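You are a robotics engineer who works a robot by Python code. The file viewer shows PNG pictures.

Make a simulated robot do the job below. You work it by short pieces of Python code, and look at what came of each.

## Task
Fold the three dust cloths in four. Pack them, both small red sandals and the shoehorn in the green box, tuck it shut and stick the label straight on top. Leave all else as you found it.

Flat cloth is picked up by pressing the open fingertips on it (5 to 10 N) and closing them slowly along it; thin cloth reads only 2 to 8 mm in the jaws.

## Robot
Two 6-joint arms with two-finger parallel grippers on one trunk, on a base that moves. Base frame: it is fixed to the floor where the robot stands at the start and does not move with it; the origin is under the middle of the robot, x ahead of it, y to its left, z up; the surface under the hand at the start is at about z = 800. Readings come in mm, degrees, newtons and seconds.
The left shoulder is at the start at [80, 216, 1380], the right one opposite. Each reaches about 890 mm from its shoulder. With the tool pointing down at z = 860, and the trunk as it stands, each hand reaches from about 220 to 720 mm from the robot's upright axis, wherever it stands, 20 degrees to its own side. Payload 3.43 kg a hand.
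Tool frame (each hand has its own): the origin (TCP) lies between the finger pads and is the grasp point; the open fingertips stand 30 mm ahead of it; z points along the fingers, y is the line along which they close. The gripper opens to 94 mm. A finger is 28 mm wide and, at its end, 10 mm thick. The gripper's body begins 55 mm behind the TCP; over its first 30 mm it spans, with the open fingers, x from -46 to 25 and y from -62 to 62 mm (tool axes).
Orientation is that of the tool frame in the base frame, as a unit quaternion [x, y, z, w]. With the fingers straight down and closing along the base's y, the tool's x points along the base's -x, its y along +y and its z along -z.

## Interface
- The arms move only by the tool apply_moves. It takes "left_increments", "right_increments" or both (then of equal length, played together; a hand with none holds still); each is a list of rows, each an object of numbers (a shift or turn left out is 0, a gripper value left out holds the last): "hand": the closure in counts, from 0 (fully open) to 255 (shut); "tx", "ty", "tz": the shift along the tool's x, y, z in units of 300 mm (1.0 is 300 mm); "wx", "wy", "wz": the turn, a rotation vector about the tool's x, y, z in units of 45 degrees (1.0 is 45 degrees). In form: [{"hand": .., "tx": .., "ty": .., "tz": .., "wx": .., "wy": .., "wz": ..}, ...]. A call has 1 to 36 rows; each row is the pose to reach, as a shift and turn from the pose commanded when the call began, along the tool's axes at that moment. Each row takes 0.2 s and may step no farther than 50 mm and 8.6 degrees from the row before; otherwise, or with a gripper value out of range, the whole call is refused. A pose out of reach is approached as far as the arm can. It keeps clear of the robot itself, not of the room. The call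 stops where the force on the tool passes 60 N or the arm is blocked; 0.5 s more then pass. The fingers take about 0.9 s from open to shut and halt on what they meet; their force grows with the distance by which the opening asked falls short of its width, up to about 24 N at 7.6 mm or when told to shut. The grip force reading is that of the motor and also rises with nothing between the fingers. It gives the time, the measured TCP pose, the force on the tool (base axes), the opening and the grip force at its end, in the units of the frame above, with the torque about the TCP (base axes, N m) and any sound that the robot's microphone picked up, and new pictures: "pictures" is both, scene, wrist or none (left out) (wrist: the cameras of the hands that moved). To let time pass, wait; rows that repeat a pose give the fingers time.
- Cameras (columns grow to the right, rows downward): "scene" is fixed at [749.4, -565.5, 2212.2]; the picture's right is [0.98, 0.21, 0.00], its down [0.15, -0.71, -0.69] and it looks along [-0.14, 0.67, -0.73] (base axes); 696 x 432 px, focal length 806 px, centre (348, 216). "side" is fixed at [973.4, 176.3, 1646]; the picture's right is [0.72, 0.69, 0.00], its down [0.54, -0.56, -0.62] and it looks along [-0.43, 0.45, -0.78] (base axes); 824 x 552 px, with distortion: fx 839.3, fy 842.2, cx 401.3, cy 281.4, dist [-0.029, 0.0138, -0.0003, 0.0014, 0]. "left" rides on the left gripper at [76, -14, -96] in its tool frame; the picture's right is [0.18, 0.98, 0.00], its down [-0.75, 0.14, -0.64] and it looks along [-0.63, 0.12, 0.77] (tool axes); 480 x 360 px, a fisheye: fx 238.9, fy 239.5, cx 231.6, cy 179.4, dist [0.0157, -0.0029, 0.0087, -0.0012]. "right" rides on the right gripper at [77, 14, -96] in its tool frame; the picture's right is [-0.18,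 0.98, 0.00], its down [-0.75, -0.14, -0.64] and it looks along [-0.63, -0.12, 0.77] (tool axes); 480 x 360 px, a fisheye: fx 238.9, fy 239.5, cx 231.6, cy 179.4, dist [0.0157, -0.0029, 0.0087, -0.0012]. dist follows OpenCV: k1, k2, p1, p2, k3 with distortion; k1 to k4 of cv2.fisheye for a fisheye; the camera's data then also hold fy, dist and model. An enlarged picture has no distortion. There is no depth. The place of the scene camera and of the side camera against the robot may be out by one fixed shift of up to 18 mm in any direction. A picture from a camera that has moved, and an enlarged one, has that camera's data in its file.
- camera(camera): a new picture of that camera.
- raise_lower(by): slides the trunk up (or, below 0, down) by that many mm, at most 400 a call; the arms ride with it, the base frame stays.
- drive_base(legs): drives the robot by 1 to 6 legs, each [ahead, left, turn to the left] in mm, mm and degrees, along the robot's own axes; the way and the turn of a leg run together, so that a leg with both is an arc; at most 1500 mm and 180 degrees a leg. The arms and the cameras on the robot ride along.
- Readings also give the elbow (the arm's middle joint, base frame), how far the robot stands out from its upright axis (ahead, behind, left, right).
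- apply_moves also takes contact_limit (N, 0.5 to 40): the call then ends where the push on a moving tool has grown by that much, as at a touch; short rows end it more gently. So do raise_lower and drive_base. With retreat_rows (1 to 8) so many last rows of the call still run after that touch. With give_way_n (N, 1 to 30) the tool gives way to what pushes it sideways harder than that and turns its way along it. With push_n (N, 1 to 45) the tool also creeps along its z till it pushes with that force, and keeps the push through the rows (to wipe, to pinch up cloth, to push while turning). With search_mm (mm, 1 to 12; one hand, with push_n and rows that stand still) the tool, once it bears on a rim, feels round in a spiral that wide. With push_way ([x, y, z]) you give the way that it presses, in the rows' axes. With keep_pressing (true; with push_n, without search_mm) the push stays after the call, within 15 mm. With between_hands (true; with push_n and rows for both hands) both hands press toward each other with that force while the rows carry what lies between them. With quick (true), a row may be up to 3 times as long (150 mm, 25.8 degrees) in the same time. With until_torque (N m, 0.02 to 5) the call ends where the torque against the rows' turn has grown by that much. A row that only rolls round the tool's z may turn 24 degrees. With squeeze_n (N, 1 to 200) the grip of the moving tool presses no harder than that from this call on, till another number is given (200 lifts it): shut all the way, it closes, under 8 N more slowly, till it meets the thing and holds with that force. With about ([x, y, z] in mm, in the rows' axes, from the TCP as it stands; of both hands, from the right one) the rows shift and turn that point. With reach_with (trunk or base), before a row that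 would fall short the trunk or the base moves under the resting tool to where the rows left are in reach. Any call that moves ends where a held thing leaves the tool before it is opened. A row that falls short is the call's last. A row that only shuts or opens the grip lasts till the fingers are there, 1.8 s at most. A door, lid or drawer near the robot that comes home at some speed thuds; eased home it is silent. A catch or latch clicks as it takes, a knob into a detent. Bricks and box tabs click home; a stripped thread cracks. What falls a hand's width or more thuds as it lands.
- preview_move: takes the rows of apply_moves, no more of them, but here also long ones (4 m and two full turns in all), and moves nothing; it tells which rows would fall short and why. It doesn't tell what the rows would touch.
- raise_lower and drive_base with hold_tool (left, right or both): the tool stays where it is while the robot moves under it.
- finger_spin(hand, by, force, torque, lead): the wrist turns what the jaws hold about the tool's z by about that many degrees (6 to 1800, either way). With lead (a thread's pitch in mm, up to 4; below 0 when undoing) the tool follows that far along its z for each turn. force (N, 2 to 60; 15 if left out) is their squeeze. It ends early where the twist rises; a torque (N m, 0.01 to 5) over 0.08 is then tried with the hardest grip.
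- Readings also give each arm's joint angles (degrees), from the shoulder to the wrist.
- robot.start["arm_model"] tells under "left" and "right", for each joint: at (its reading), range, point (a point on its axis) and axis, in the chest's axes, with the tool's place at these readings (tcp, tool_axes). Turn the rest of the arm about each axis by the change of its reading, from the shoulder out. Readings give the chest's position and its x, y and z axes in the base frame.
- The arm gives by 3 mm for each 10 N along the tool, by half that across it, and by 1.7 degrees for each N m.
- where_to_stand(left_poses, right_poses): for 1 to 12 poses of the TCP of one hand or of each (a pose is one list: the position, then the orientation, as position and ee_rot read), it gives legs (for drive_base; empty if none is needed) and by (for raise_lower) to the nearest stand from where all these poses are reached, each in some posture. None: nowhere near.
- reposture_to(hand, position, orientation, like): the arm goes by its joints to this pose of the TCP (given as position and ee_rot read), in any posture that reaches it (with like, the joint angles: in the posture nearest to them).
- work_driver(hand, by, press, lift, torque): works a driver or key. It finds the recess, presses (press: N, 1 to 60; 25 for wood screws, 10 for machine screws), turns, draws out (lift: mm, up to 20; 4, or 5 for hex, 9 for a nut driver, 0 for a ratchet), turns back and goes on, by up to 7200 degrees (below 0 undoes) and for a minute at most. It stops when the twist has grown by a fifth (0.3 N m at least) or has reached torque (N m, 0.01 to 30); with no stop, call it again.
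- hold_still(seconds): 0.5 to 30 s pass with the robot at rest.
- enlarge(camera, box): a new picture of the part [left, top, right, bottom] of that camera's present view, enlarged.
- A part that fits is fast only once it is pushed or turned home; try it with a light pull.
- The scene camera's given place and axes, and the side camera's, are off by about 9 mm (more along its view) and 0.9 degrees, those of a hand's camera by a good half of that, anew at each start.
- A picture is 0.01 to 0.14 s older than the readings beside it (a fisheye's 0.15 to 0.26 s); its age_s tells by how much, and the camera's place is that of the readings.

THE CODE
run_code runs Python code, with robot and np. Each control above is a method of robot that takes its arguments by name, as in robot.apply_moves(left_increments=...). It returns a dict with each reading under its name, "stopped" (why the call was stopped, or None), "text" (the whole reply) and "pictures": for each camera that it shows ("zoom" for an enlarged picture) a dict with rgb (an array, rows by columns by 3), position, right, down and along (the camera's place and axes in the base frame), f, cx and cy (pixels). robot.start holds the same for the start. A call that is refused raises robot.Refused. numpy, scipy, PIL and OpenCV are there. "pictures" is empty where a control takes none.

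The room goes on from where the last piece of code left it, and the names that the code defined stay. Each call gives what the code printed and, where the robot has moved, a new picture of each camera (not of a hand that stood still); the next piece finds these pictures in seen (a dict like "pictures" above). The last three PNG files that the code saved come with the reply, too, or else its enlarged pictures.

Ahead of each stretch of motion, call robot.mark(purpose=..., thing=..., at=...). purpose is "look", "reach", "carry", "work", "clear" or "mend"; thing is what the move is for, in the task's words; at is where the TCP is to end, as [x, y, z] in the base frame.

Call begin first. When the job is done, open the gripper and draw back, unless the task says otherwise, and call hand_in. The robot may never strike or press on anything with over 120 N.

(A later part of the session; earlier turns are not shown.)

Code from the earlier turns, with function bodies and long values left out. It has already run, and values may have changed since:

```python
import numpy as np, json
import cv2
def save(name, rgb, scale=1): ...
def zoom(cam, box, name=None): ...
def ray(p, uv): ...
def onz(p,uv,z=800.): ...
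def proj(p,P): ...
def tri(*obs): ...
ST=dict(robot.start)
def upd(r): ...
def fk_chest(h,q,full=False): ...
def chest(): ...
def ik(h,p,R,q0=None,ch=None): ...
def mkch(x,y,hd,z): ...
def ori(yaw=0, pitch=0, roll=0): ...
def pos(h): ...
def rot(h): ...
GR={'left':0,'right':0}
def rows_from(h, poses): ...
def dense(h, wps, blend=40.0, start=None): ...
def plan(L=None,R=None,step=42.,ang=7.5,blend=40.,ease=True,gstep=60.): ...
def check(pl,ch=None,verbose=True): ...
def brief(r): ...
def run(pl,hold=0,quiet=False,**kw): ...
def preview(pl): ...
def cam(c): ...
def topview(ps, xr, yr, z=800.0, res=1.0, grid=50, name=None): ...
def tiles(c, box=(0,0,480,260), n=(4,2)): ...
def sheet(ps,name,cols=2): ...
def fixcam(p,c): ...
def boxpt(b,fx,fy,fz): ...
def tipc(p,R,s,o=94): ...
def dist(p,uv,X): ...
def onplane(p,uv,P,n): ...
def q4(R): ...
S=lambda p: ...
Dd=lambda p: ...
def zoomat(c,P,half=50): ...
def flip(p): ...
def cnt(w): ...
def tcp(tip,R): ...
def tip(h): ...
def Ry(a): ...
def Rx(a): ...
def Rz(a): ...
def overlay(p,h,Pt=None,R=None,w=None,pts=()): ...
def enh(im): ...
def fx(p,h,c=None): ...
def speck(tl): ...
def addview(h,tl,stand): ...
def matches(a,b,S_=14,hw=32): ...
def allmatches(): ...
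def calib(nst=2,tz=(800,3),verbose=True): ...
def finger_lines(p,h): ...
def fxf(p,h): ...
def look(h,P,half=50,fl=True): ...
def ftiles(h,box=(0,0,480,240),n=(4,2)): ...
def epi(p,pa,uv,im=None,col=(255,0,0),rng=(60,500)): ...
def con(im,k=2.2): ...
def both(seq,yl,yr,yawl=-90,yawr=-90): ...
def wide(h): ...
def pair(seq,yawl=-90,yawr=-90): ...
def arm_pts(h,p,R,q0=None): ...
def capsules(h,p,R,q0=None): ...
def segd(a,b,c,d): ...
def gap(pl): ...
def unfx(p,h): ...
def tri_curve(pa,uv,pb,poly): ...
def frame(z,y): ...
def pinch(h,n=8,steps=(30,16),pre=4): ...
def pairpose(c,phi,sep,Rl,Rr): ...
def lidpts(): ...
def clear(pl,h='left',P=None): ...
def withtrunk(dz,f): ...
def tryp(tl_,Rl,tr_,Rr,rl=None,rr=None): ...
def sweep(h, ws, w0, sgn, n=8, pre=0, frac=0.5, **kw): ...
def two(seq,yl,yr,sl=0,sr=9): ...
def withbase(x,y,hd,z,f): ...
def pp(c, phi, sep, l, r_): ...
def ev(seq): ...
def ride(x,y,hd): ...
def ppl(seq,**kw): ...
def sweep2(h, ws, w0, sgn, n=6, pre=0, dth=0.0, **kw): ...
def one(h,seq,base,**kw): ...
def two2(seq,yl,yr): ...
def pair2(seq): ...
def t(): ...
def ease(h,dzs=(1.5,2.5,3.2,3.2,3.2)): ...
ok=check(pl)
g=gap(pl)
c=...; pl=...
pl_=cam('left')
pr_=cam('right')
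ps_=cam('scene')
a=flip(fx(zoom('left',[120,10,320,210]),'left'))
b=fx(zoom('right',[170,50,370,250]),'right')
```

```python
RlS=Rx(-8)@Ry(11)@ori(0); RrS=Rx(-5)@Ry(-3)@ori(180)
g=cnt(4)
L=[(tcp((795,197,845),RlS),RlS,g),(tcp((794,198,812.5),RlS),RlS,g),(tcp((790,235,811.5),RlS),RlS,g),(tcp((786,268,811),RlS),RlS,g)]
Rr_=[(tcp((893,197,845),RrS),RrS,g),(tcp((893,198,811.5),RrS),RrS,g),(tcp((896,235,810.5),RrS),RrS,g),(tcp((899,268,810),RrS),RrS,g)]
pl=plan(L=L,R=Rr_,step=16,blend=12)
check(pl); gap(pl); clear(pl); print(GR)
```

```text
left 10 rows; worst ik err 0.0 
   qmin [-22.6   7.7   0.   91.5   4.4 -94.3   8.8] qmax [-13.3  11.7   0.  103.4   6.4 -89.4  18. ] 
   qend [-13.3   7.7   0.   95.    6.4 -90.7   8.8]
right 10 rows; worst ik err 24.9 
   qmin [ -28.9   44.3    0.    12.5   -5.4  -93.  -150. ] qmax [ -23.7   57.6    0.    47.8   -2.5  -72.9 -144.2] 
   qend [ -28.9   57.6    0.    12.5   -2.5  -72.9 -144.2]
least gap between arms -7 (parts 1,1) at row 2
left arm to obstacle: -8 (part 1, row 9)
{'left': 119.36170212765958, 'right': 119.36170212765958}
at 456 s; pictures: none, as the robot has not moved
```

```python
def mk(lx,ly,rx,ry,dyr=0):
    RlS=Rx(lx)@Ry(ly)@ori(0); RrS=Rx(rx)@Ry(ry)@ori(180)
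    zl=808+14*np.sin(np.radians(abs(ly)))+7*np.sin(np.radians(abs(lx))); zr=808+14*np.sin(np.radians(abs(ry)))+7*np.sin(np.radians(abs(rx)))
    L=[(tcp((793,197,848),RlS),RlS,g),(tcp((792,198,zl+1),RlS),RlS,g),(tcp((788,235,zl),RlS),RlS,g),(tcp((784,268,zl),RlS),RlS,g)]
    Rr_=[(tcp((893,197,848),RrS),RrS,g),(tcp((893,198,zr+1),RrS),RrS,g),(tcp((896,235,zr),RrS),RrS,g),(tcp((899,266,zr),RrS),RrS,g)]
    return plan(L=L,R=Rr_,step=16,blend=12)
for o in [(0,15,6,2),(2,15,10,0),(2,12,12,0),(0,12,12,-2)]:
    print(o); pl=mk(*o); check(pl); gap(pl); clear(pl)
```

```text
(0, 15, 6, 2)
left 11 rows; worst ik err 0.0 
   qmin [-27.5   5.7   0.   92.5  -5.4 -93.6  12. ] qmax [-18.3  10.9   0.  104.    4.7 -88.1  20.8] 
   qend [-18.3   5.7   0.   97.3  -3.2 -88.3  12. ]
right 11 rows; worst ik err 0.0 
   qmin [ -26.3   35.     0.    30.5   -4.4  -92.8 -153.2] qmax [ -20.7   47.7    0.    59.8    4.4  -73.4 -148.4] 
   qend [ -26.3   47.7    0.    30.5    4.2  -73.4 -148.6]
least gap between arms -9 (parts 1,1) at row 3
left arm to obstacle: 24 (part 1, row 10)
(2, 15, 10, 0)
left 11 rows; worst ik err 0.0 
   qmin [-28.5   6.    0.   91.9  -7.5 -94.   12.6] qmax [-19.5  11.4   0.  104.    4.4 -88.7  21.2] 
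   qend [-19.5   6.    0.   97.   -5.3 -88.8  12.6]
right 11 rows; worst ik err 0.0 
   qmin [ -25.8   35.1    0.    30.9   -3.7  -92.8 -155.3] qmax [ -18.8   47.4    0.    59.4    9.1  -73.3 -148.7] 
   qend [ -24.6   47.4    0.    30.9    9.   -73.3 -151.6]
least gap between arms -2 (parts 1,1) at row 3
left arm to obstacle: 31 (part 1, row 10)
(2, 12, 12, 0)
left 11 rows; worst ik err 0.0 
   qmin [-27.9   7.9   0.   89.9  -6.3 -96.2  12.3] qmax [-19.1  13.2   0.  103.7   4.6 -91.3  20.7] 
   qend [-19.1   7.9   0.   95.   -4.6 -91.6  12.3]
right 11 rows; worst ik err 0.0 
   qmin [ -25.7   34.4    0.    33.7   -3.5  -92.8 -156.2] qmax [ -18.1   45.8    0.    60.5   11.   -73.7 -148.7] 
   qend [ -23.9   45.8    0.    33.7   10.8  -73.7 -152.6]
least gap between arms -2 (parts 1,1) at row 3
left arm to obstacle: 28 (part 1, row 10)
(0, 12, 12, -2)
left 11 rows; worst ik err 0.0 
   qmin [-26.9   7.6   0.   90.5  -4.3 -95.7  11.6] qmax [-18.   12.7   0.  103.8   4.9 -90.7  20.3] 
   qend [-18.    7.6   0.   95.4  -2.5 -91.2  11.6]
right 11 rows; worst ik err 0.0 
   qmin [ -25.7   36.     0.    27.1   -3.3  -92.8 -156.9] qmax [ -17.7   49.1    0.    57.8   12.   -72.4 -148.8] 
   qend [ -23.5   49.1    0.    27.1   12.   -72.4 -153.9]
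least gap between arms 8 (parts 1,1) at row 3
left arm to obstacle: 21 (part 1, row 10)
at 456 s; pictures: none, as the robot has not moved
```

```python
robot.mark(purpose='work',thing='cream dust cloth (smooth the fold flat)',at=[784,268,840])
pl=mk(0,12,12,-2)
r=run(pl,hold=2)
RlS=Rx(0)@Ry(12)@ori(0); RrS=Rx(12)@Ry(2)@ori(180)
robot.mark(purpose='clear',thing='cream dust cloth',at=[790,235,920])
pl=plan(L=[(tcp((784,268,850),RlS),RlS,g),(tcp((790,225,895),RlS),RlS,cnt(44))],R=[(tcp((895,262,850),RrS),RrS,g),(tcp((890,190,895),RrS),RrS,cnt(44))],blend=20)
check(pl); gap(pl); clear(pl)
```

```text
t=459.5 stopped=None
  left [777.9, 267.2, 841.1] F [0.7, 0.9, 1.2] open 3.9 grip 0.0
  right [899.3, 259.6, 839.2] F [0.4, -1.0, 0.3] open 3.9 grip 0.1
left 4 rows; worst ik err 0.0 
   qmin [ -23.5    8.1    0.    98.3   -3.7 -105.1   11.5] qmax [-18.   13.2   0.  103.4  -2.5 -94.7  16.2] 
   qend [ -23.5   13.2    0.   103.4   -3.7 -105.1   16.2]
right 4 rows; worst ik err 0.0 
   qmin [ -23.8   32.4    0.    42.6    9.5  -98.9 -153.7] qmax [ -17.8   43.1    0.    73.3   10.5  -80.  -150.8] 
   qend [ -17.8   32.4    0.    73.3   10.2  -98.9 -153.7]
least gap between arms 19 (parts 5,5) at row 2
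left arm to obstacle: 22 (part 1, row 0)
at 460 s; pictures: scene, right, left, side
```

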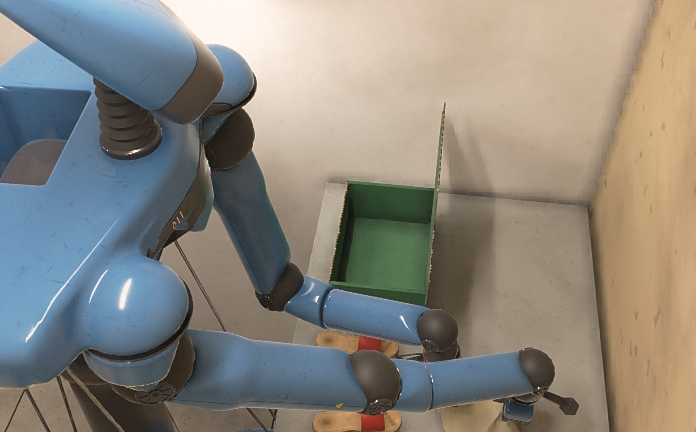

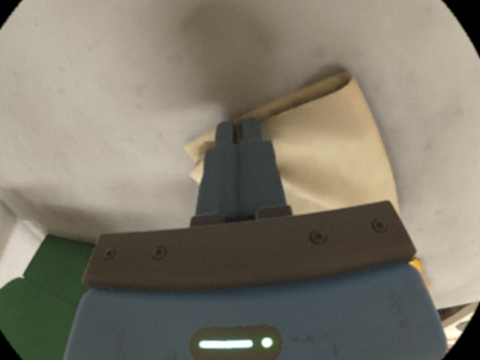

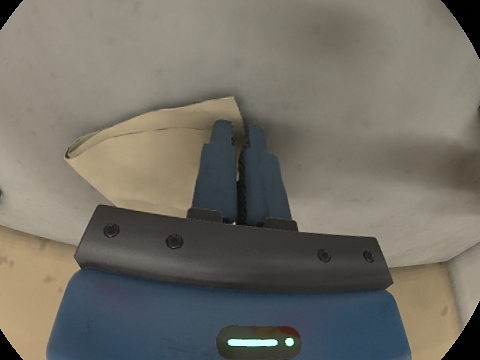

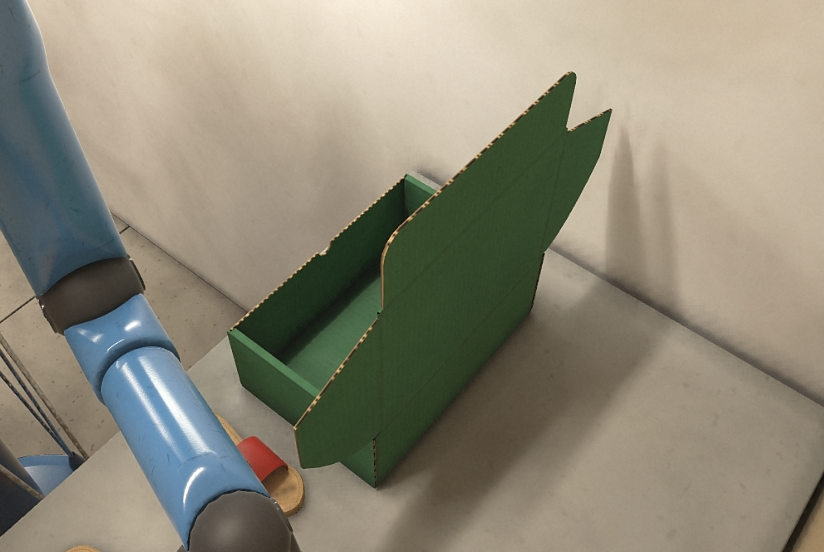

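```python
RlS=Rx(0)@Ry(12)@ori(0); RrS=Rx(12)@Ry(0)@ori(180)
Rl1=Rz(6)@Ry(24)@ori(-20); Rr1=Rz(6)@Ry(20)@ori(100)
pl=plan(L=[(tcp((784,266,850),RlS),RlS,g),(tcp((824,229,965),Rl1),Rl1,cnt(44))],R=[(tcp((897,255,855),RrS),RrS,g),(tcp((901,66,965),Rr1),Rr1,cnt(44))],blend=25)
check(pl); gap(pl); clear(pl)
robot.mark(purpose='clear',thing='cream dust cloth',at=list(pl['left'][-1][0]))
r=run(pl)
a=flip(fx(zoom('left',[110,0,330,220]),'left')); b=cam('right')
save('a.png',a['rgb'])
```

```text
left 13 rows; worst ik err 0.0 
   qmin [ -24.9    8.     0.    97.8  -10.1 -104.2    0.4] qmax [-18.2  15.4   0.  111.   -2.6 -94.1  11.6] 
   qend [ -24.9   15.4    0.   111.   -10.1 -104.2    0.4]
right 13 rows; worst ik err 0.0 
   qmin [ -23.3   22.2    0.    39.7   -4.  -104.4 -152.2] qmax [-11.3  44.5   0.  101.9  11.1 -79.7 -90.4] 
   qend [ -11.3   22.2    0.   101.9   -4.  -104.4  -90.4]
least gap between arms 25 (parts 5,5) at row 2
left arm to obstacle: 23 (part 1, row 0)
t=462.9 stopped=None
  left [811.8, 228.2, 992.1] F [0.2, -0.2, 0.0] open 45.0 grip 0.0
  right [889.9, 64.3, 992.8] F [0.2, 0.6, 0.8] open 44.7 grip 0.0
at 463 s; pictures: scene, right, left, side, a.png
```

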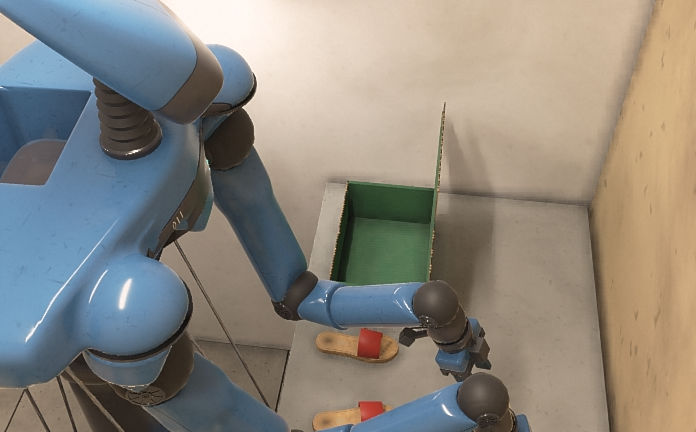

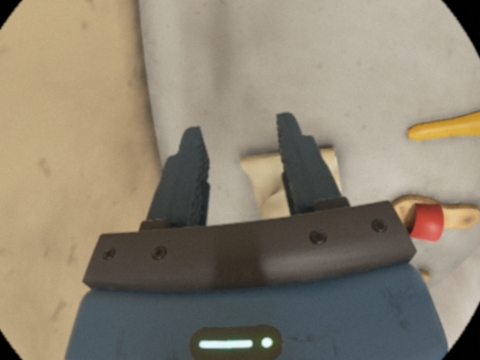

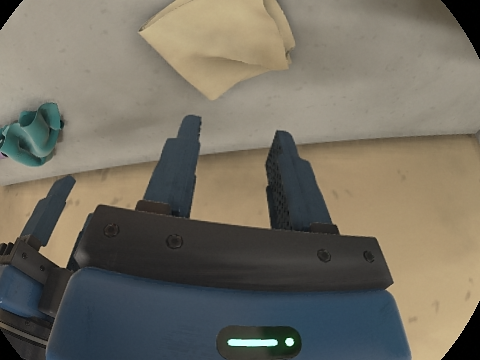

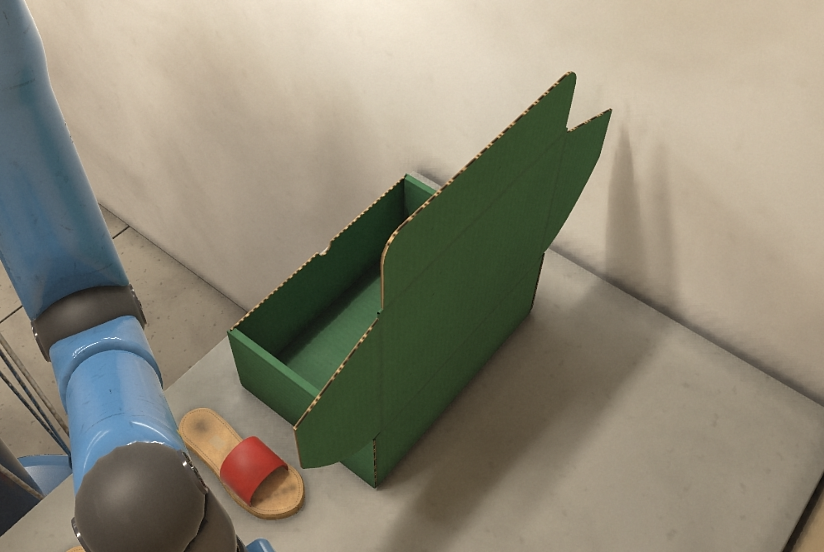

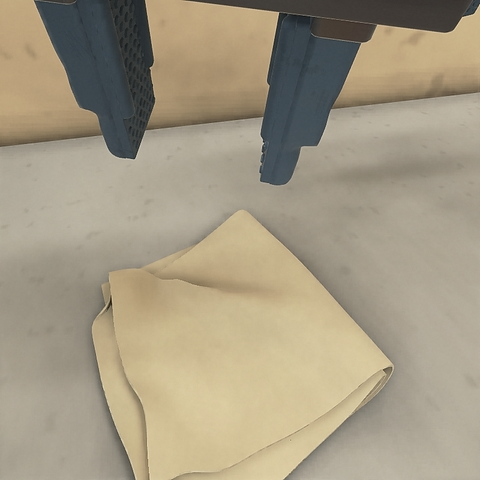

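```python
tl=[fx(zoom('left',b_),'left') for b_ in ([110,0,230,120],[200,0,320,120])]+[fx(zoom('left',[130,0,300,4]),'left')]
CREAM_TILES=tl
topview(tl[::-1],(740,950),(80,310),z=805,res=.4,grid=20,name='c.png')
robot.mark(purpose='reach',thing='teal dust cloth',at=[890,-130,993])
r=upd(robot.drive_base(legs=[[-2,-131,-6.1]])); brief(r); print(ST['chest position'],ST['chest axes'])
```

```text
t=464.8 stopped=None
  left [823.9, 36.7, 992.3] F [0.5, 0.4, 0.2] open 45.0 grip 0.0
  right [884.5, -134.2, 992.6] F [-0.2, 0.1, -1.5] open 44.7 grip 0.1
[289.0, -7.4, 1360.1] [[1.0, -0.0005, 0.0], [0.0005, 1.0, 0.0016], [0.0, -0.0016, 1.0]]
at 465 s; pictures: scene, right, left, side, c.png
```

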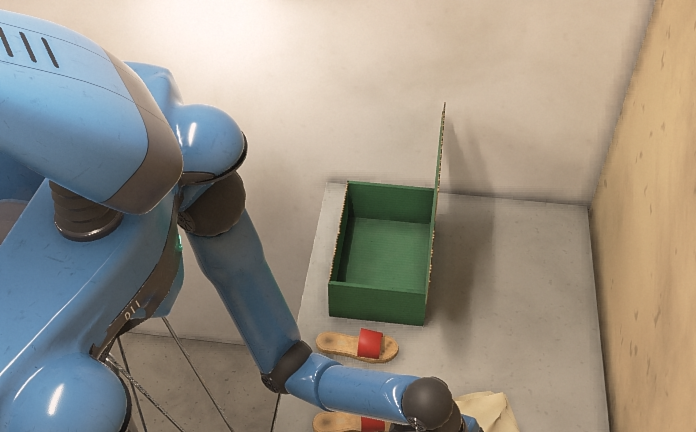

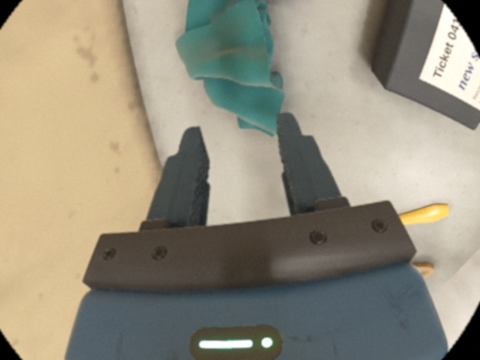

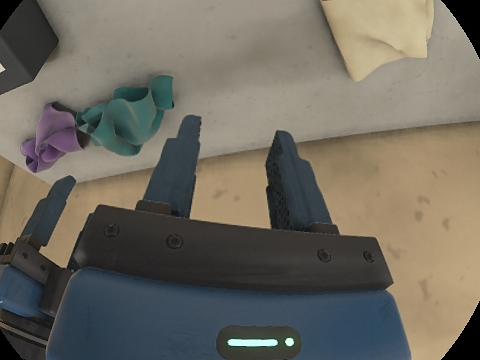

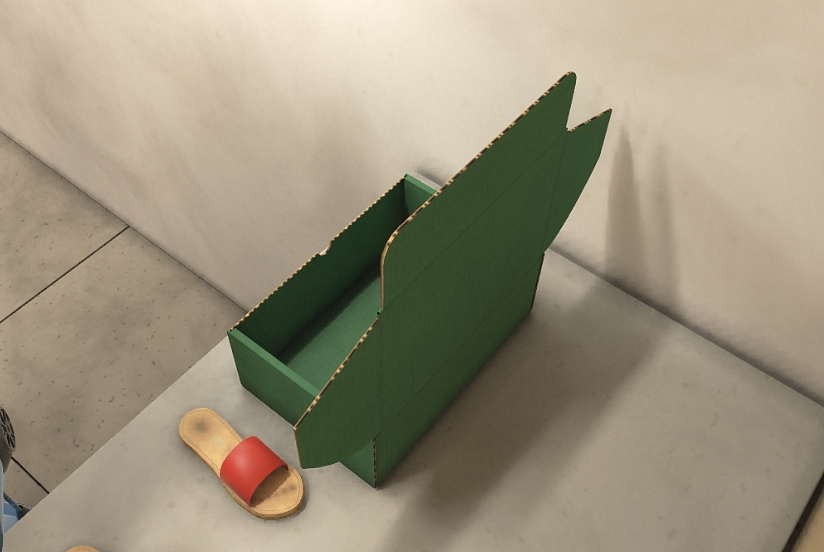

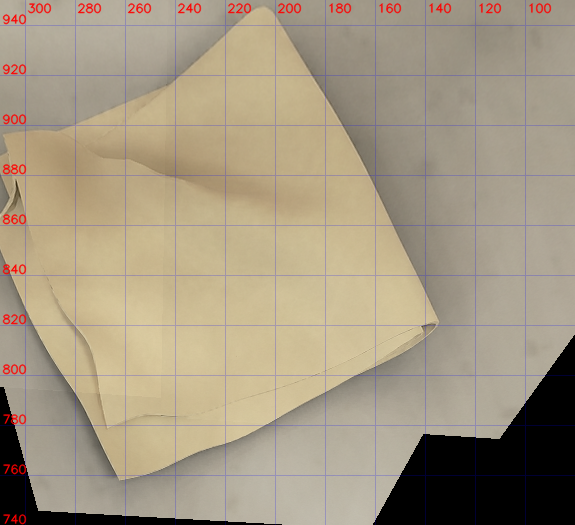

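```python
tL=flip(fx(zoom('left',[70,60,190,180]),'left'))
tR1=fx(zoom('right',[170,30,300,160]),'right'); tR2=fx(zoom('right',[160,0,300,4]),'right')
save('a.png',cv2.resize(con(tL,1.6),None,fx=1.8,fy=1.8,interpolation=cv2.INTER_CUBIC)); save('b.png',cv2.resize(con(tR1,1.6),None,fx=1.8,fy=1.8,interpolation=cv2.INTER_CUBIC)); save('c.png',cv2.resize(con(tR2,1.6),None,fx=1.8,fy=1.8,interpolation=cv2.INTER_CUBIC))
print(tL['rgb'].shape,tR1['rgb'].shape,tR2['rgb'].shape)
```

```text
(480, 480, 3) (480, 480, 3) (480, 480, 3)
at 465 s; pictures: a.png, b.png, c.png
```

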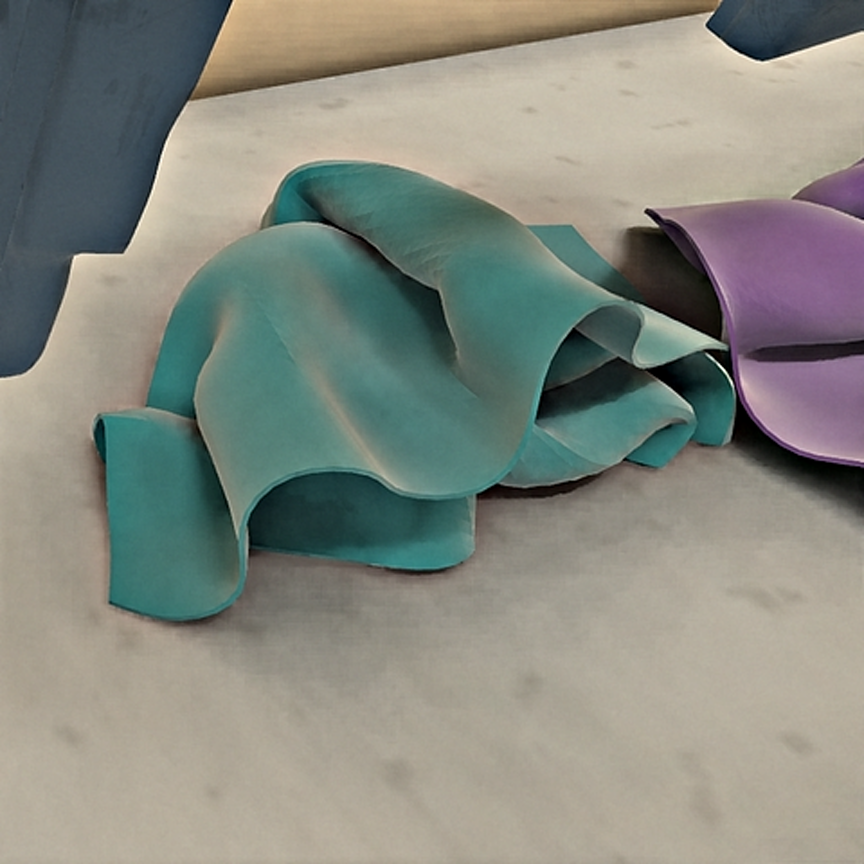

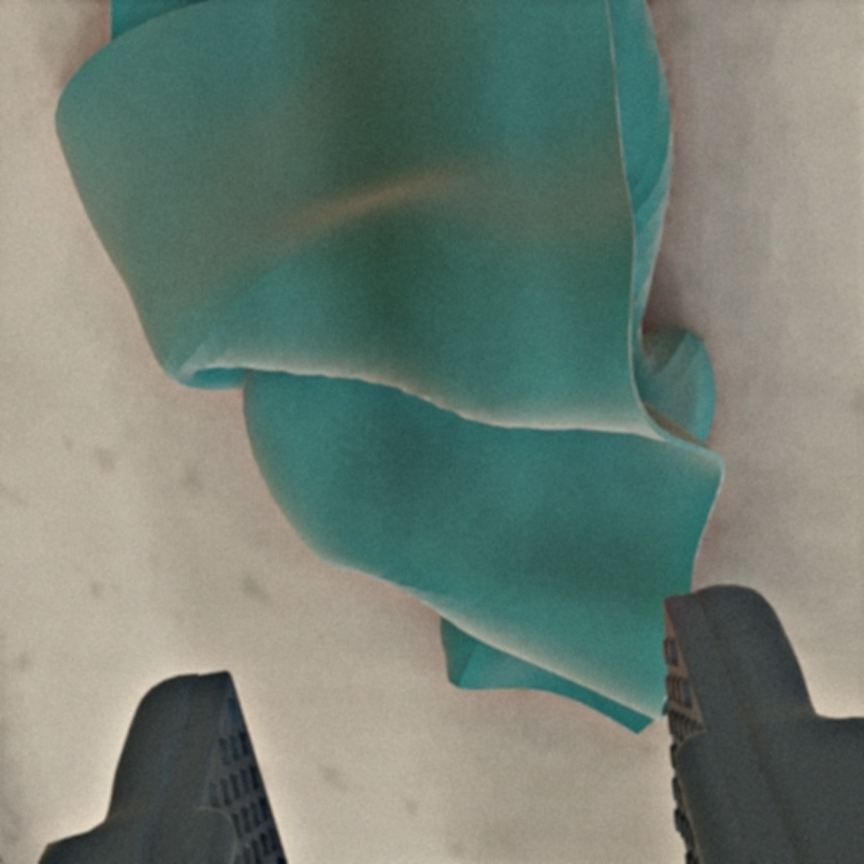

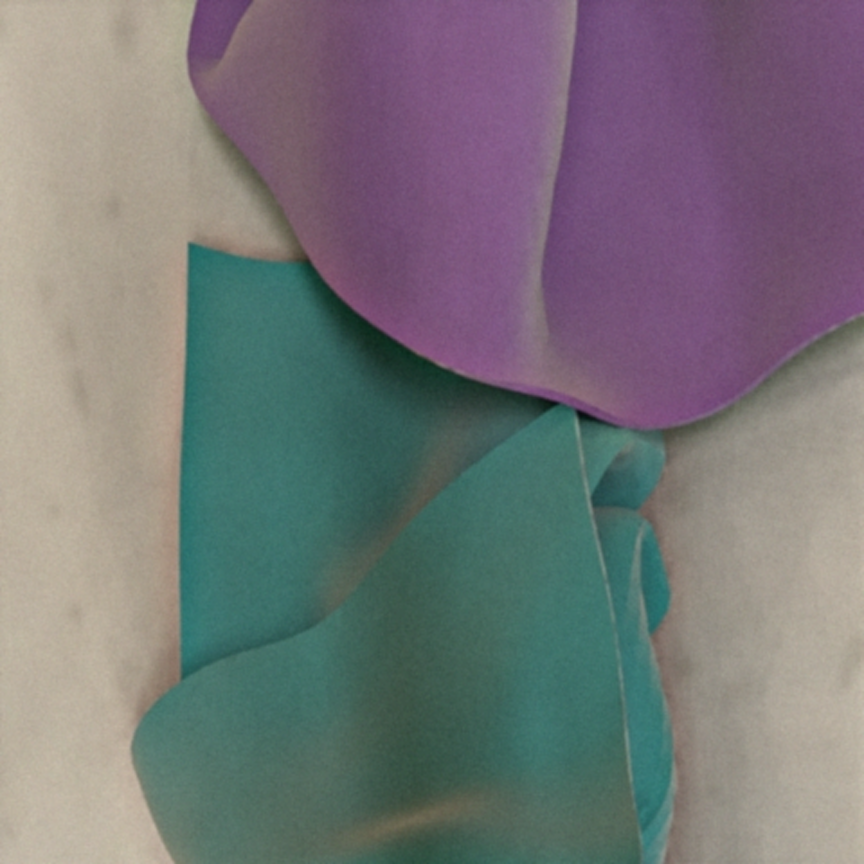

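```python
k=1/1.8
def U(u,v): return ((u+.5)*k-.5,(v+.5)*k-.5)
A,e=tri((tL,U(110,603)),(tR1,U(640,732))); print('A',A,e)
B,e=tri((tL,U(725,348)),(tR2,U(573,405))); print('B',B,e)
C,e=tri((tL,U(573,225)),(tR2,U(189,242))); print('C',C,e)
```

```text
A [903.2 -42.9 799.8] [0.6 0.6]
B [ 929.7 -222.9  821. ] [0.8 0.8]
C [1012.2 -249.   800.7] [0.4 0.4]
at 465 s; pictures: none, as the robot has not moved
```

```python
sideA=[U(*p) for p in [(640,732),(590,707),(540,690),(455,685),(440,620)]]
for p in [(109,560),(108,520),(107,480),(105,440),(103,418),(93,428),(102,462)]:
    X,e=tri_curve(tL,U(*p),tR1,sideA); print('sideA',p,X.round(1),round(e,1))
hemA=[U(*p) for p in [(640,732),(665,712),(690,590),(722,465),(650,420),(632,360),(633,220),(607,0)]]
for p in [(150,615),(200,618),(238,592),(245,520),(275,480),(330,470),(380,483),(420,497),(480,490)]:
    X,e=tri_curve(tL,U(*p),tR1,hemA); print('hemA',p,X.round(1),round(e,1))
hemB=[U(*p) for p in [(642,862),(620,650),(595,510),(573,405)]]
for p in [(520,450),(545,370),(580,315),(620,303),(643,320),(635,355),(650,366),(690,356)]:
    X,e=tri_curve(tL,U(*p),tR2,hemB); print('hemB',p,X.round(1),round(e,1))
sideB=[U(*p) for p in [(573,405),(500,450),(410,525),(335,612),(300,635),(185,678),(135,740)]]
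for p in [(700,335),(670,320),(640,305),(600,287),(560,262),(530,228)]:
    X,e=tri_curve(tL,U(*p),tR2,sideB); print('sideB',p,X.round(1),round(e,1))
pe=[U(*p) for p in [(190,75),(250,165),(310,262),(380,335),(460,375),(560,402),(650,428),(740,398),(862,315)]]
for p in [(647,210),(690,245),(715,290),(730,350),(740,400),(790,447),(860,465)]:
    X,e=tri_curve(tL,U(*p),tR2,pe); print('purple',p,X.round(1),round(e,1))
zL=flip(fx(zoom('left',[70,100,110,140]),'left')); zL2=flip(fx(zoom('left',[140,70,185,115]),'left'))
sheet([con(zL2,1.6),con(zL,1.6)],'a.png')
```

```text
sideA (109, 560) [916.1 -47.4 799.1] 0.0
sideA (108, 520) [925.7 -50.9 801.8] 0.0
sideA (107, 480) [933.2 -53.4 807.2] 0.1
sideA (105, 440) [954.8 -62.  798.8] 0.0
sideA (103, 418) [945.4 -56.8 816.2] 0.1
sideA (93, 428) [946.6 -54.6 812.2] 0.0
sideA (102, 462) [937.7 -53.8 808.9] 0.1
hemA (150, 615) [897.7 -49.8 801.4] 0.0
hemA (200, 618) [896.3 -61.5 799.3] 0.1
hemA (238, 592) [895.  -69.5 807.4] 0.1
hemA (245, 520) [893.  -67.2 832.9] 0.0
hemA (275, 480) [892.2 -72.5 844.4] 0.0
hemA (330, 470) [889.3 -83.  847.7] 0.1
hemA (380, 483) [889.3 -95.4 841.4] 0.1
hemA (420, 497) [ 888.8 -105.4  835.7] 0.0
hemA (480, 490) [ 887.3 -118.3  836.5] 0.0
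hemB (520, 450) [ 912.1 -152.3  816. ] 1.3
hemB (545, 370) [ 909.9 -155.4  839.9] 4.6
hemB (580, 315) [ 906.7 -158.6  857.5] 5.4
hemB (620, 303) [ 903.2 -161.5  864.9] 3.1
hemB (643, 320) [ 901.2 -162.8  863.7] 0.5
hemB (635, 355) [ 905.6 -167.8  849.5] 0.1
hemB (650, 366) [ 910.2 -178.1  840.4] 0.1
hemB (690, 356) [ 915.  -194.1  836.5] 0.0
sideB (700, 335) [ 936.1 -220.3  821.3] 0.1
sideB (670, 320) [ 942.8 -217.3  821.6] 0.0
sideB (640, 305) [ 949.1 -213.5  822.5] 0.1
sideB (600, 287) [ 958.  -208.3  823. ] 0.0
sideB (560, 262) [ 965.7 -201.1  827.3] 0.0
sideB (530, 228) [ 971.8 -194.3  836.1] 0.0
purple (647, 210) [1004.2 -267.3  808.9] 0.6
purple (690, 245) [ 955.6 -230.9  835.3] 0.0
purple (715, 290) [ 940.7 -225.9  831.8] 0.0
purple (730, 350) [ 929.6 -223.4  820.9] 0.0
purple (740, 400) [ 921.2 -221.2  811.6] 0.0
purple (790, 447) [ 907.  -222.9  808.5] 0.1
purple (860, 465) [ 894.4 -227.3  814. ] 0.1
at 465 s; pictures: a.png
```

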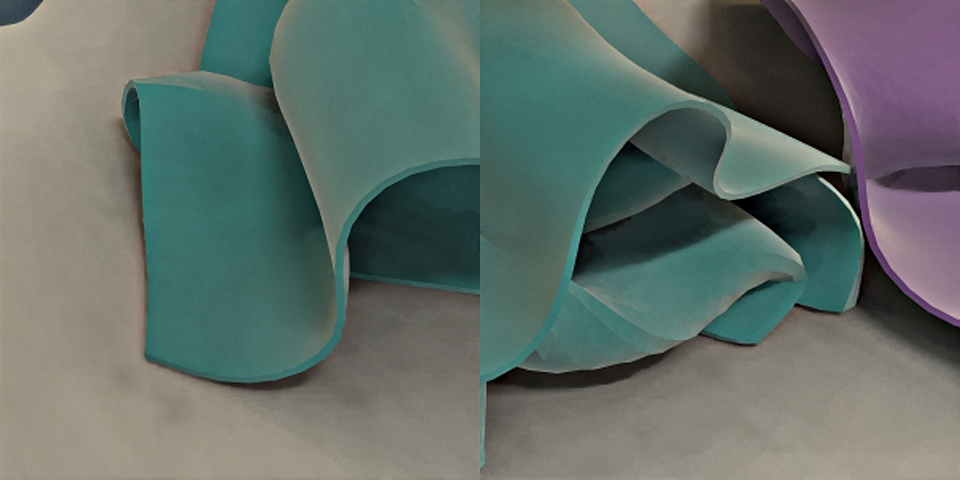

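```python
X,e=tri((tL,U(692,420)),(tR2,U(640,520))); print('roll1',X,e)
X,e=tri((tL,U(728,385)),(tR2,U(655,438))); print('roll2',X,e)
RA=ori(-109.6); RB=Ry(38)@ori(90)
for z in (1360,1290,1260):
    print(z); withbase(289,-7.4,0,z,lambda:tryp((916,-59,801),RA,(933,-200,826),RB,rl=-80,rr=-80))
for pt,zz in [(35,1115),(45,1115)]:
    withbase(289,-7.4,0,1290,lambda:tryp((900,100,zz),Ry(pt)@ori(-90),(900,-160,zz),Ry(pt)@ori(90),rl=-80,rr=-80))
    withbase(289,-7.4,0,1360,lambda:tryp((900,100,zz),Ry(pt)@ori(-90),(900,-160,zz),Ry(pt)@ori(90),rl=-80,rr=-80))
```

```text
roll1 [ 919.4 -207.5  808.5] [0.8 0.8]
roll2 [ 918.  -217.1  817.5] [3.4 3.4]
1360
  L [-26.  56.   0.  12.   0. -68. -84.] 5  R [ -3.  10.   0.  87.  -2. -59. -86.] 0 | least gap between arms 40 (parts 5,5) at row 0
left arm to obstacle: 253 (part 0, row 0)
1290
  L [-26.  47.   0.  43.   0. -90. -84.] 0  R [ -3.  11.   0.  98.  -2. -71. -87.] 0 | least gap between arms 40 (parts 5,5) at row 0
left arm to obstacle: 220 (part 0, row 0)
1260
  L [-26.  47.   0.  50.   0. -96. -84.] 0  R [ -3.  13.   0. 102.  -2. -76. -87.] 0 | least gap between arms 40 (parts 5,5) at row 0
left arm to obstacle: 219 (part 0, row 0)
  L [ -15.   35.    0.  118.  -10. -115.  -82.] 30  R [  -9.   34.    0.  121.   -6. -115.  -86.] 33 | least gap between arms 152 (parts 5,5) at row 0
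left arm to obstacle: 174 (part 1, row 0)
  L [ -15.   29.    0.  118.   -9. -113.  -81.] 0  R [  -9.   28.    0.  120.   -6. -113.  -85.] 0 | least gap between arms 152 (parts 5,5) at row 0
left arm to obstacle: 181 (part 1, row 0)
  L [ -16.   32.    0.  125.  -13. -113.  -83.] 0  R [ -10.   31.    0.  127.   -8. -114.  -86.] 0 | least gap between arms 152 (parts 5,5) at row 0
left arm to obstacle: 180 (part 1, row 0)
  L [ -16.   22.    0.  124.  -12. -102.  -81.] 0  R [ -10.   21.    0.  126.   -7. -102.  -85.] 0 | least gap between arms 152 (parts 5,5) at row 0
left arm to obstacle: 189 (part 1, row 0)
at 465 s; pictures: none, as the robot has not moved
```

```python
robot.mark(purpose='reach',thing='teal dust cloth (two corners)',at=[916,-57,900])
pl=plan(L=[(tcp((916,-55,932),RA),RA,cnt(31))],R=[(tcp((895,-200,940),RB),RB,cnt(34))])
ok=check(pl); gap(pl); clear(pl)
if ok:
    r=run(pl,quiet=True); r=upd(robot.raise_lower(by=-60)); brief(r); print(tip('left'),tip('right'),ST['chest position'])
    aL=look('left',(915,-55,805),55); aR=look('right',(925,-205,825),55); bL=look('left',(925,-205,825),40); 
    sheet([con(aL,1.6),con(aR,1.6)],'a.png')
```

```text
left 14 rows; worst ik err 0.0 
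   qmin [ -25.7   16.1    0.    55.3   -9.  -105.5  -83.9] qmax [ -23.5   46.6    0.   109.9    1.2 -101.8   -2.7] 
   qend [ -25.7   46.6    0.    55.3    0.1 -101.8  -83.9]
right 14 rows; worst ik err 0.0 
   qmin [ -11.     7.8    0.   102.6   -3.9 -103.5  -90. ] qmax [ -3.4  21.4   0.  110.8  -2.2 -80.6 -87. ] 
   qend [ -3.4   7.8   0.  110.8  -2.2 -80.6 -87. ]
least gap between arms 52 (parts 5,5) at row 9
left arm to obstacle: 210 (part 0, row 8)
t=469.3 stopped=None
  left [915.8, -53.1, 902.7] F [0.2, 0.7, 0.7] open 32.1 grip 0.1
  right [877.0, -198.5, 904.0] F [2.0, 0.9, 0.8] open 35.7 grip 0.0
[915.7 -53.3 872.7] [ 895.5 -198.5  880.4] [289.0, -5.1, 1299.9]
at 469 s; pictures: scene, right, left, side, a.png
```

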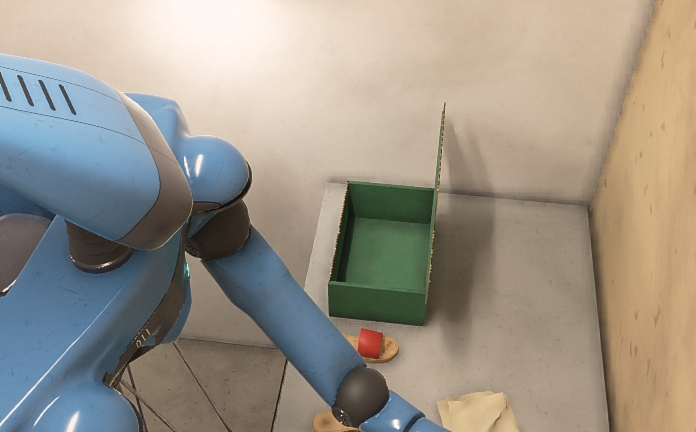

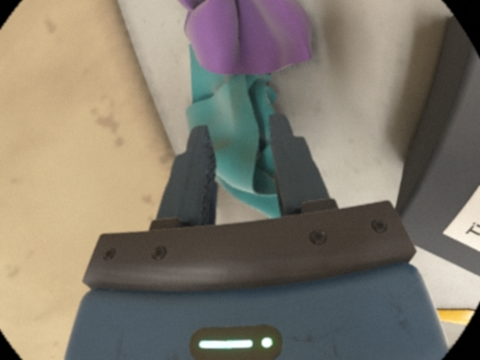

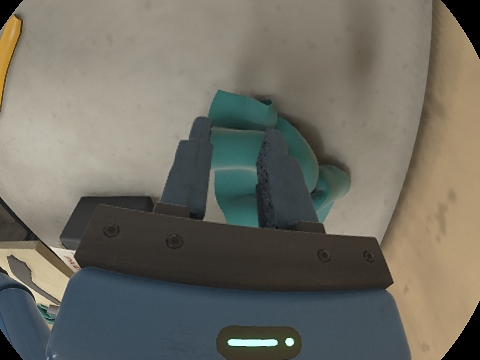

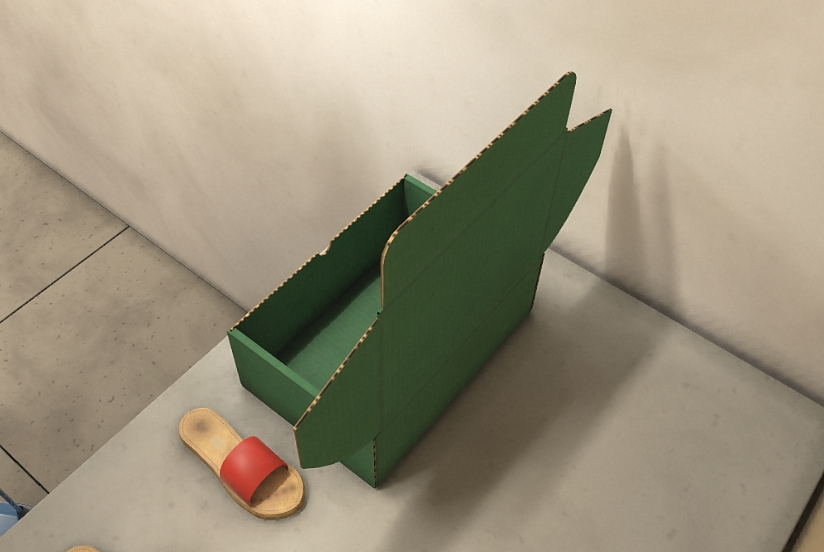

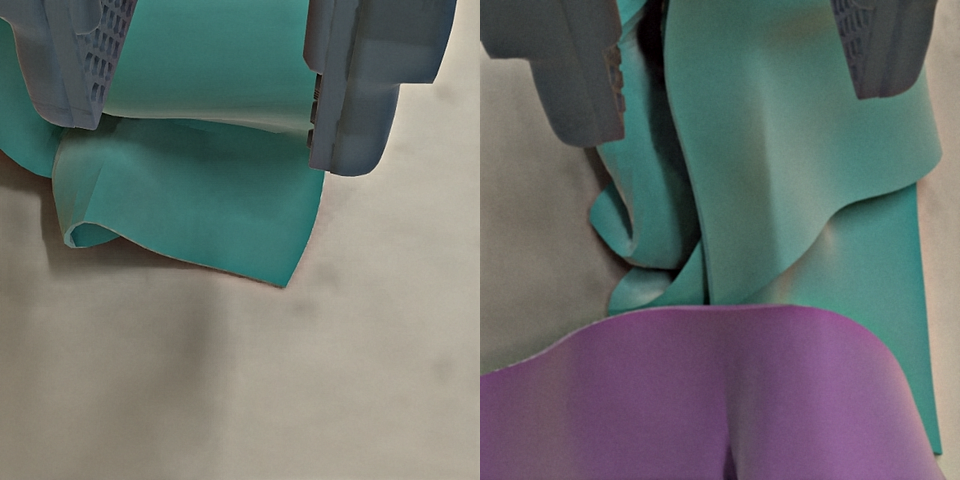

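```python
X,e=tri((tL,U(110,603)),(tR1,U(640,732)),(aL,(286,288))); print('A',X,e, onz(aL,(286,288),801.5))
sA=[(286,288),(230,273),(170,256),(120,236),(92,222),(72,228),(65,240),(75,248),(100,244),(118,238)]
for p in [(109,560),(108,520),(107,480),(105,440),(103,418),(93,428),(102,462)]:
    X,e=tri_curve(tL,U(*p),aL,sA); print('sideA',p,X.round(1),round(e,1))
hA=[(286,288),(305,250),(318,210),(326,170)]
for p in [(130,610),(150,615),(175,619),(200,618),(225,608),(238,592)]:
    X,e=tri_curve(tL,U(*p),aL,hA); print('hemA',p,X.round(1),round(e,1))
hB=[(u-480,v) for u,v in [(710,305),(704,250),(695,200),(680,150),(668,110),(664,60),(668,0)]]
for p in [(580,315),(620,303),(643,320),(635,355),(650,366),(670,362),(690,356),(710,351)]:
    X,e=tri_curve(tL,U(*p),aR,hB); print('hemB',p,X.round(1),round(e,1))
print(proj(aR,B))
r1=[(u-480,v) for u,v in [(600,150),(620,195),(633,235),(632,262),(650,268),(680,268)]]
for p in [(660,430),(685,420),(692,412),(675,392),(650,372)]:
    X,e=tri_curve(tL,U(*p),aR,r1); print('roll1',p,X.round(1),round(e,1))
r2=[(u-480,v) for u,v in [(610,310),(640,305),(665,290),(690,255),(700,240)]]
for p in [(733,420),(728,385),(715,362),(700,352)]:
    X,e=tri_curve(tL,U(*p),aR,r2); print('roll2',p,X.round(1),round(e,1))
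im=np.ascontiguousarray(con(aR,1.6))
for p,c in [((635,355),(255,0,0)),((650,366),(255,255,0)),((690,356),(0,0,255)),((725,348),(255,0,255)),((692,412),(255,255,255))]: im=epi(aR,tL,U(*p),im,c)
save('a.png',cv2.resize(im,None,fx=1.8,fy=1.8,interpolation=cv2.INTER_CUBIC))
```

```text
A [903.5 -42.2 798.9] [1.  0.8 0.9] [904.  -40.4 801.5]
sideA (109, 560) [917.8 -48.2 797.2] 0.0
sideA (108, 520) [928.  -52.  799.1] 0.0
sideA (107, 480) [936.  -54.7 804.3] 0.0
sideA (105, 440) [948.8 -59.2 805. ] 0.0
sideA (103, 418) [943.3 -55.  818.2] 0.8
sideA (93, 428) [949.3 -55.8 809.5] 0.0
sideA (102, 462) [938.9 -54.2 807.8] 0.0
hemA (130, 610) [899.8 -45.8 801.5] 0.0
hemA (150, 615) [897.3 -49.5 802. ] 0.0
hemA (175, 619) [894.6 -54.3 802.8] 0.0
hemA (200, 618) [892.3 -59.1 804.7] 0.0
hemA (225, 608) [890.7 -63.4 808.6] 0.6
hemA (238, 592) [891.  -64.3 811.7] 2.7
hemB (580, 315) [ 913.1 -162.7  849.6] 5.4
hemB (620, 303) [ 908.5 -167.8  855.7] 5.5
hemB (643, 320) [ 905.3 -169.6  855.8] 3.1
hemB (635, 355) [ 906.3 -168.6  848.8] 0.0
hemB (650, 366) [ 934.  -205.4  815.2] 0.0
hemB (670, 362) [ 908.2 -180.9  842.8] 0.0
hemB (690, 356) [ 928.1 -209.8  822.7] 0.0
hemB (710, 351) [ 914.2 -198.3  838. ] 0.0
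[234.6 324.5]
roll1 (660, 430) [ 918.3 -196.4  809. ] 0.0
roll1 (685, 420) [ 917.4 -201.8  812.1] 0.0
roll1 (692, 412) [ 921.2 -207.7  810.3] 0.0
roll1 (675, 392) [ 927.5 -208.1  811.4] 0.0
roll1 (650, 372) [ 932.9 -207.   810.9] 2.3
roll2 (733, 420) [ 917.1 -216.   809.6] 0.0
roll2 (728, 385) [ 920.5 -215.   818.5] 0.0
roll2 (715, 362) [ 922.2 -210.8  825.4] 0.0
roll2 (700, 352) [ 924.3 -208.1  827.1] 0.3
at 469 s; pictures: a.png
```

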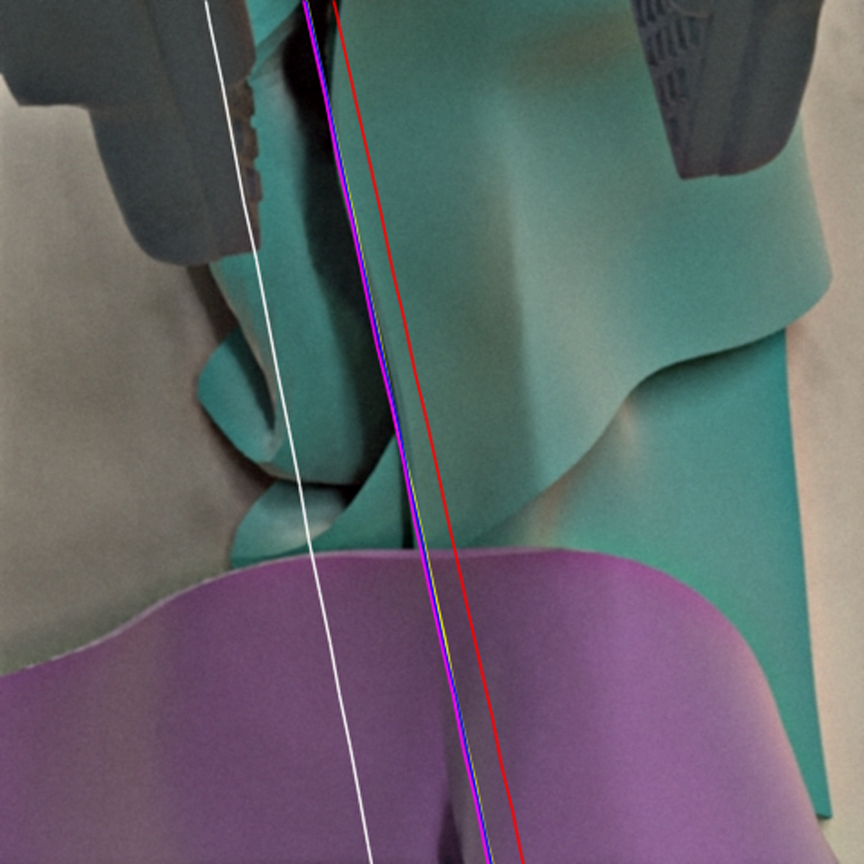

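```python
def nrm(v): v=np.array(v,float); return v/np.linalg.norm(v)
hx=nrm((0.33,-0.90,-0.28)); up=nrm(np.array([0,0,1.])-hx*hx[2]); sd=np.cross(hx,up); sd*=np.sign(sd[0])
fB=nrm(sd*np.sin(np.radians(44))-up*np.cos(np.radians(44))); RB2=np.stack([hx,np.cross(fB,hx),fB],1); cB=-RB2[:,1]
print(RB2.round(2),RB.round(2),cB)
wB=35
tB=lambda N,w=wB: tcp(np.array(N,float)+cB*w/2,RB2)
pl=plan(L=[(tcp((915.6,-54,845),RA),RA,cnt(31)),(tcp((915.6,-55.4,809),RA),RA,cnt(31))],R=[(tB((893,-192,850)),RB2,cnt(34)),(tB((903,-192,828)),RB2,cnt(34))],step=22,blend=10)
ok=check(pl); gap(pl)
for a,b,r_ in capsules('right',tB((903,-192,828)),RB2)[2:]: print(a.round(),b.round(),r_)
```

```text
[[ 0.3 -0.7  0.6]
 [-0.9 -0.1  0.4]
 [-0.3 -0.7 -0.7]] [[-0.  -0.8  0.6]
 [-1.   0.   0. ]
 [-0.  -0.6 -0.8]] [0.7 0.1 0.7]
left 7 rows; worst ik err 0.0 
   qmin [ -25.9   46.3    0.    43.3    0.  -101.5  -83.8] qmax [-25.6  47.    0.   54.8   0.3 -90.2 -83.7] 
   qend [-25.9  47.    0.   43.3   0.  -90.2 -83.7]
right 7 rows; worst ik err 0.0 
   qmin [  -1.6    7.5    0.    95.8    2.1  -79.5 -113.6] qmax [ 10.   10.2   0.  110.3  33.  -73.1 -89.8] 
   qend [   9.8   10.2    0.    95.8   33.   -73.1 -113.6]
least gap between arms 62 (parts 5,5) at row 0
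[ 779. -292. 1002.] [ 829. -255.  943.] 48
[ 863. -235.  956.] [ 811. -240.  909.] 38
[ 896. -230.  941.] [ 822. -236.  874.] 24
[ 855. -205.  927.] [ 837. -207.  911.] 22
[ 855. -325.  899.] [ 828. -298.  938.] 22
[ 869. -225.  895.] [ 909. -196.  848.] 20
at 469 s; pictures: none, as the robot has not moved
```

```python
bR=[fx(zoom('right',b_),'right') for b_ in ([380,0,480,120],[380,100,480,220],[380,180,480,300])]
topview(bR,(700,860),(-300,-100),z=868,res=.5,grid=20,name='a.png')
sheet(bR,'b.png',3)
```

```text
at 469 s; pictures: a.png, b.png
```

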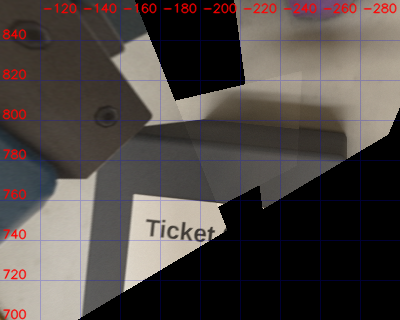

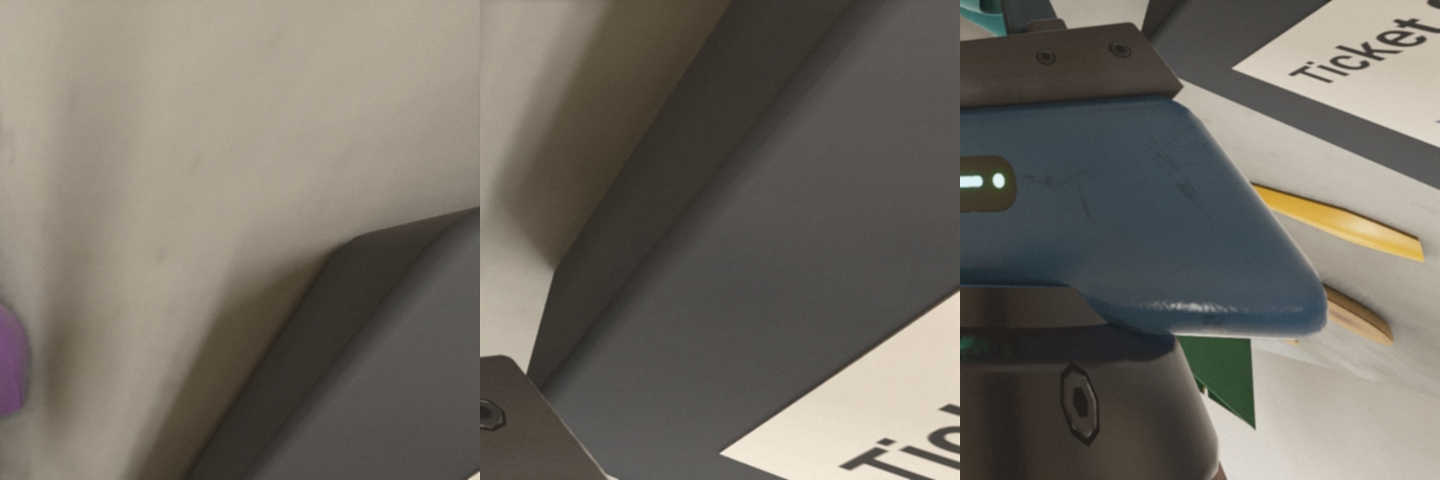

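```python
pl=plan(L=[(tcp((915.6,-54,845),RA),RA,cnt(31)),(tcp((915.6,-55.4,809),RA),RA,cnt(31))],R=[(tB((899,-194,852)),RB2,cnt(34)),(tB((906,-194,828)),RB2,cnt(34))],step=22,blend=10)
r=run(pl)
aL2=look('left',(915,-55,805),50); aR2=look('right',(925,-200,830),60)
sheet([con(aL2,1.6),con(aR2,1.6)],'a.png'); print(tip('left'),tip('right')-cB*17.5)
```

```text
t=471.1 stopped=None
  left [915.6, -55.3, 838.7] F [0.8, -1.3, 0.3] open 32.1 grip 0.0
  right [901.0, -205.0, 860.5] F [0.8, 0.3, 0.0] open 35.7 grip 0.0
[915.7 -55.3 808.7] [ 905.5 -193.2  828.1]
at 471 s; pictures: scene, right, left, side, a.png
```

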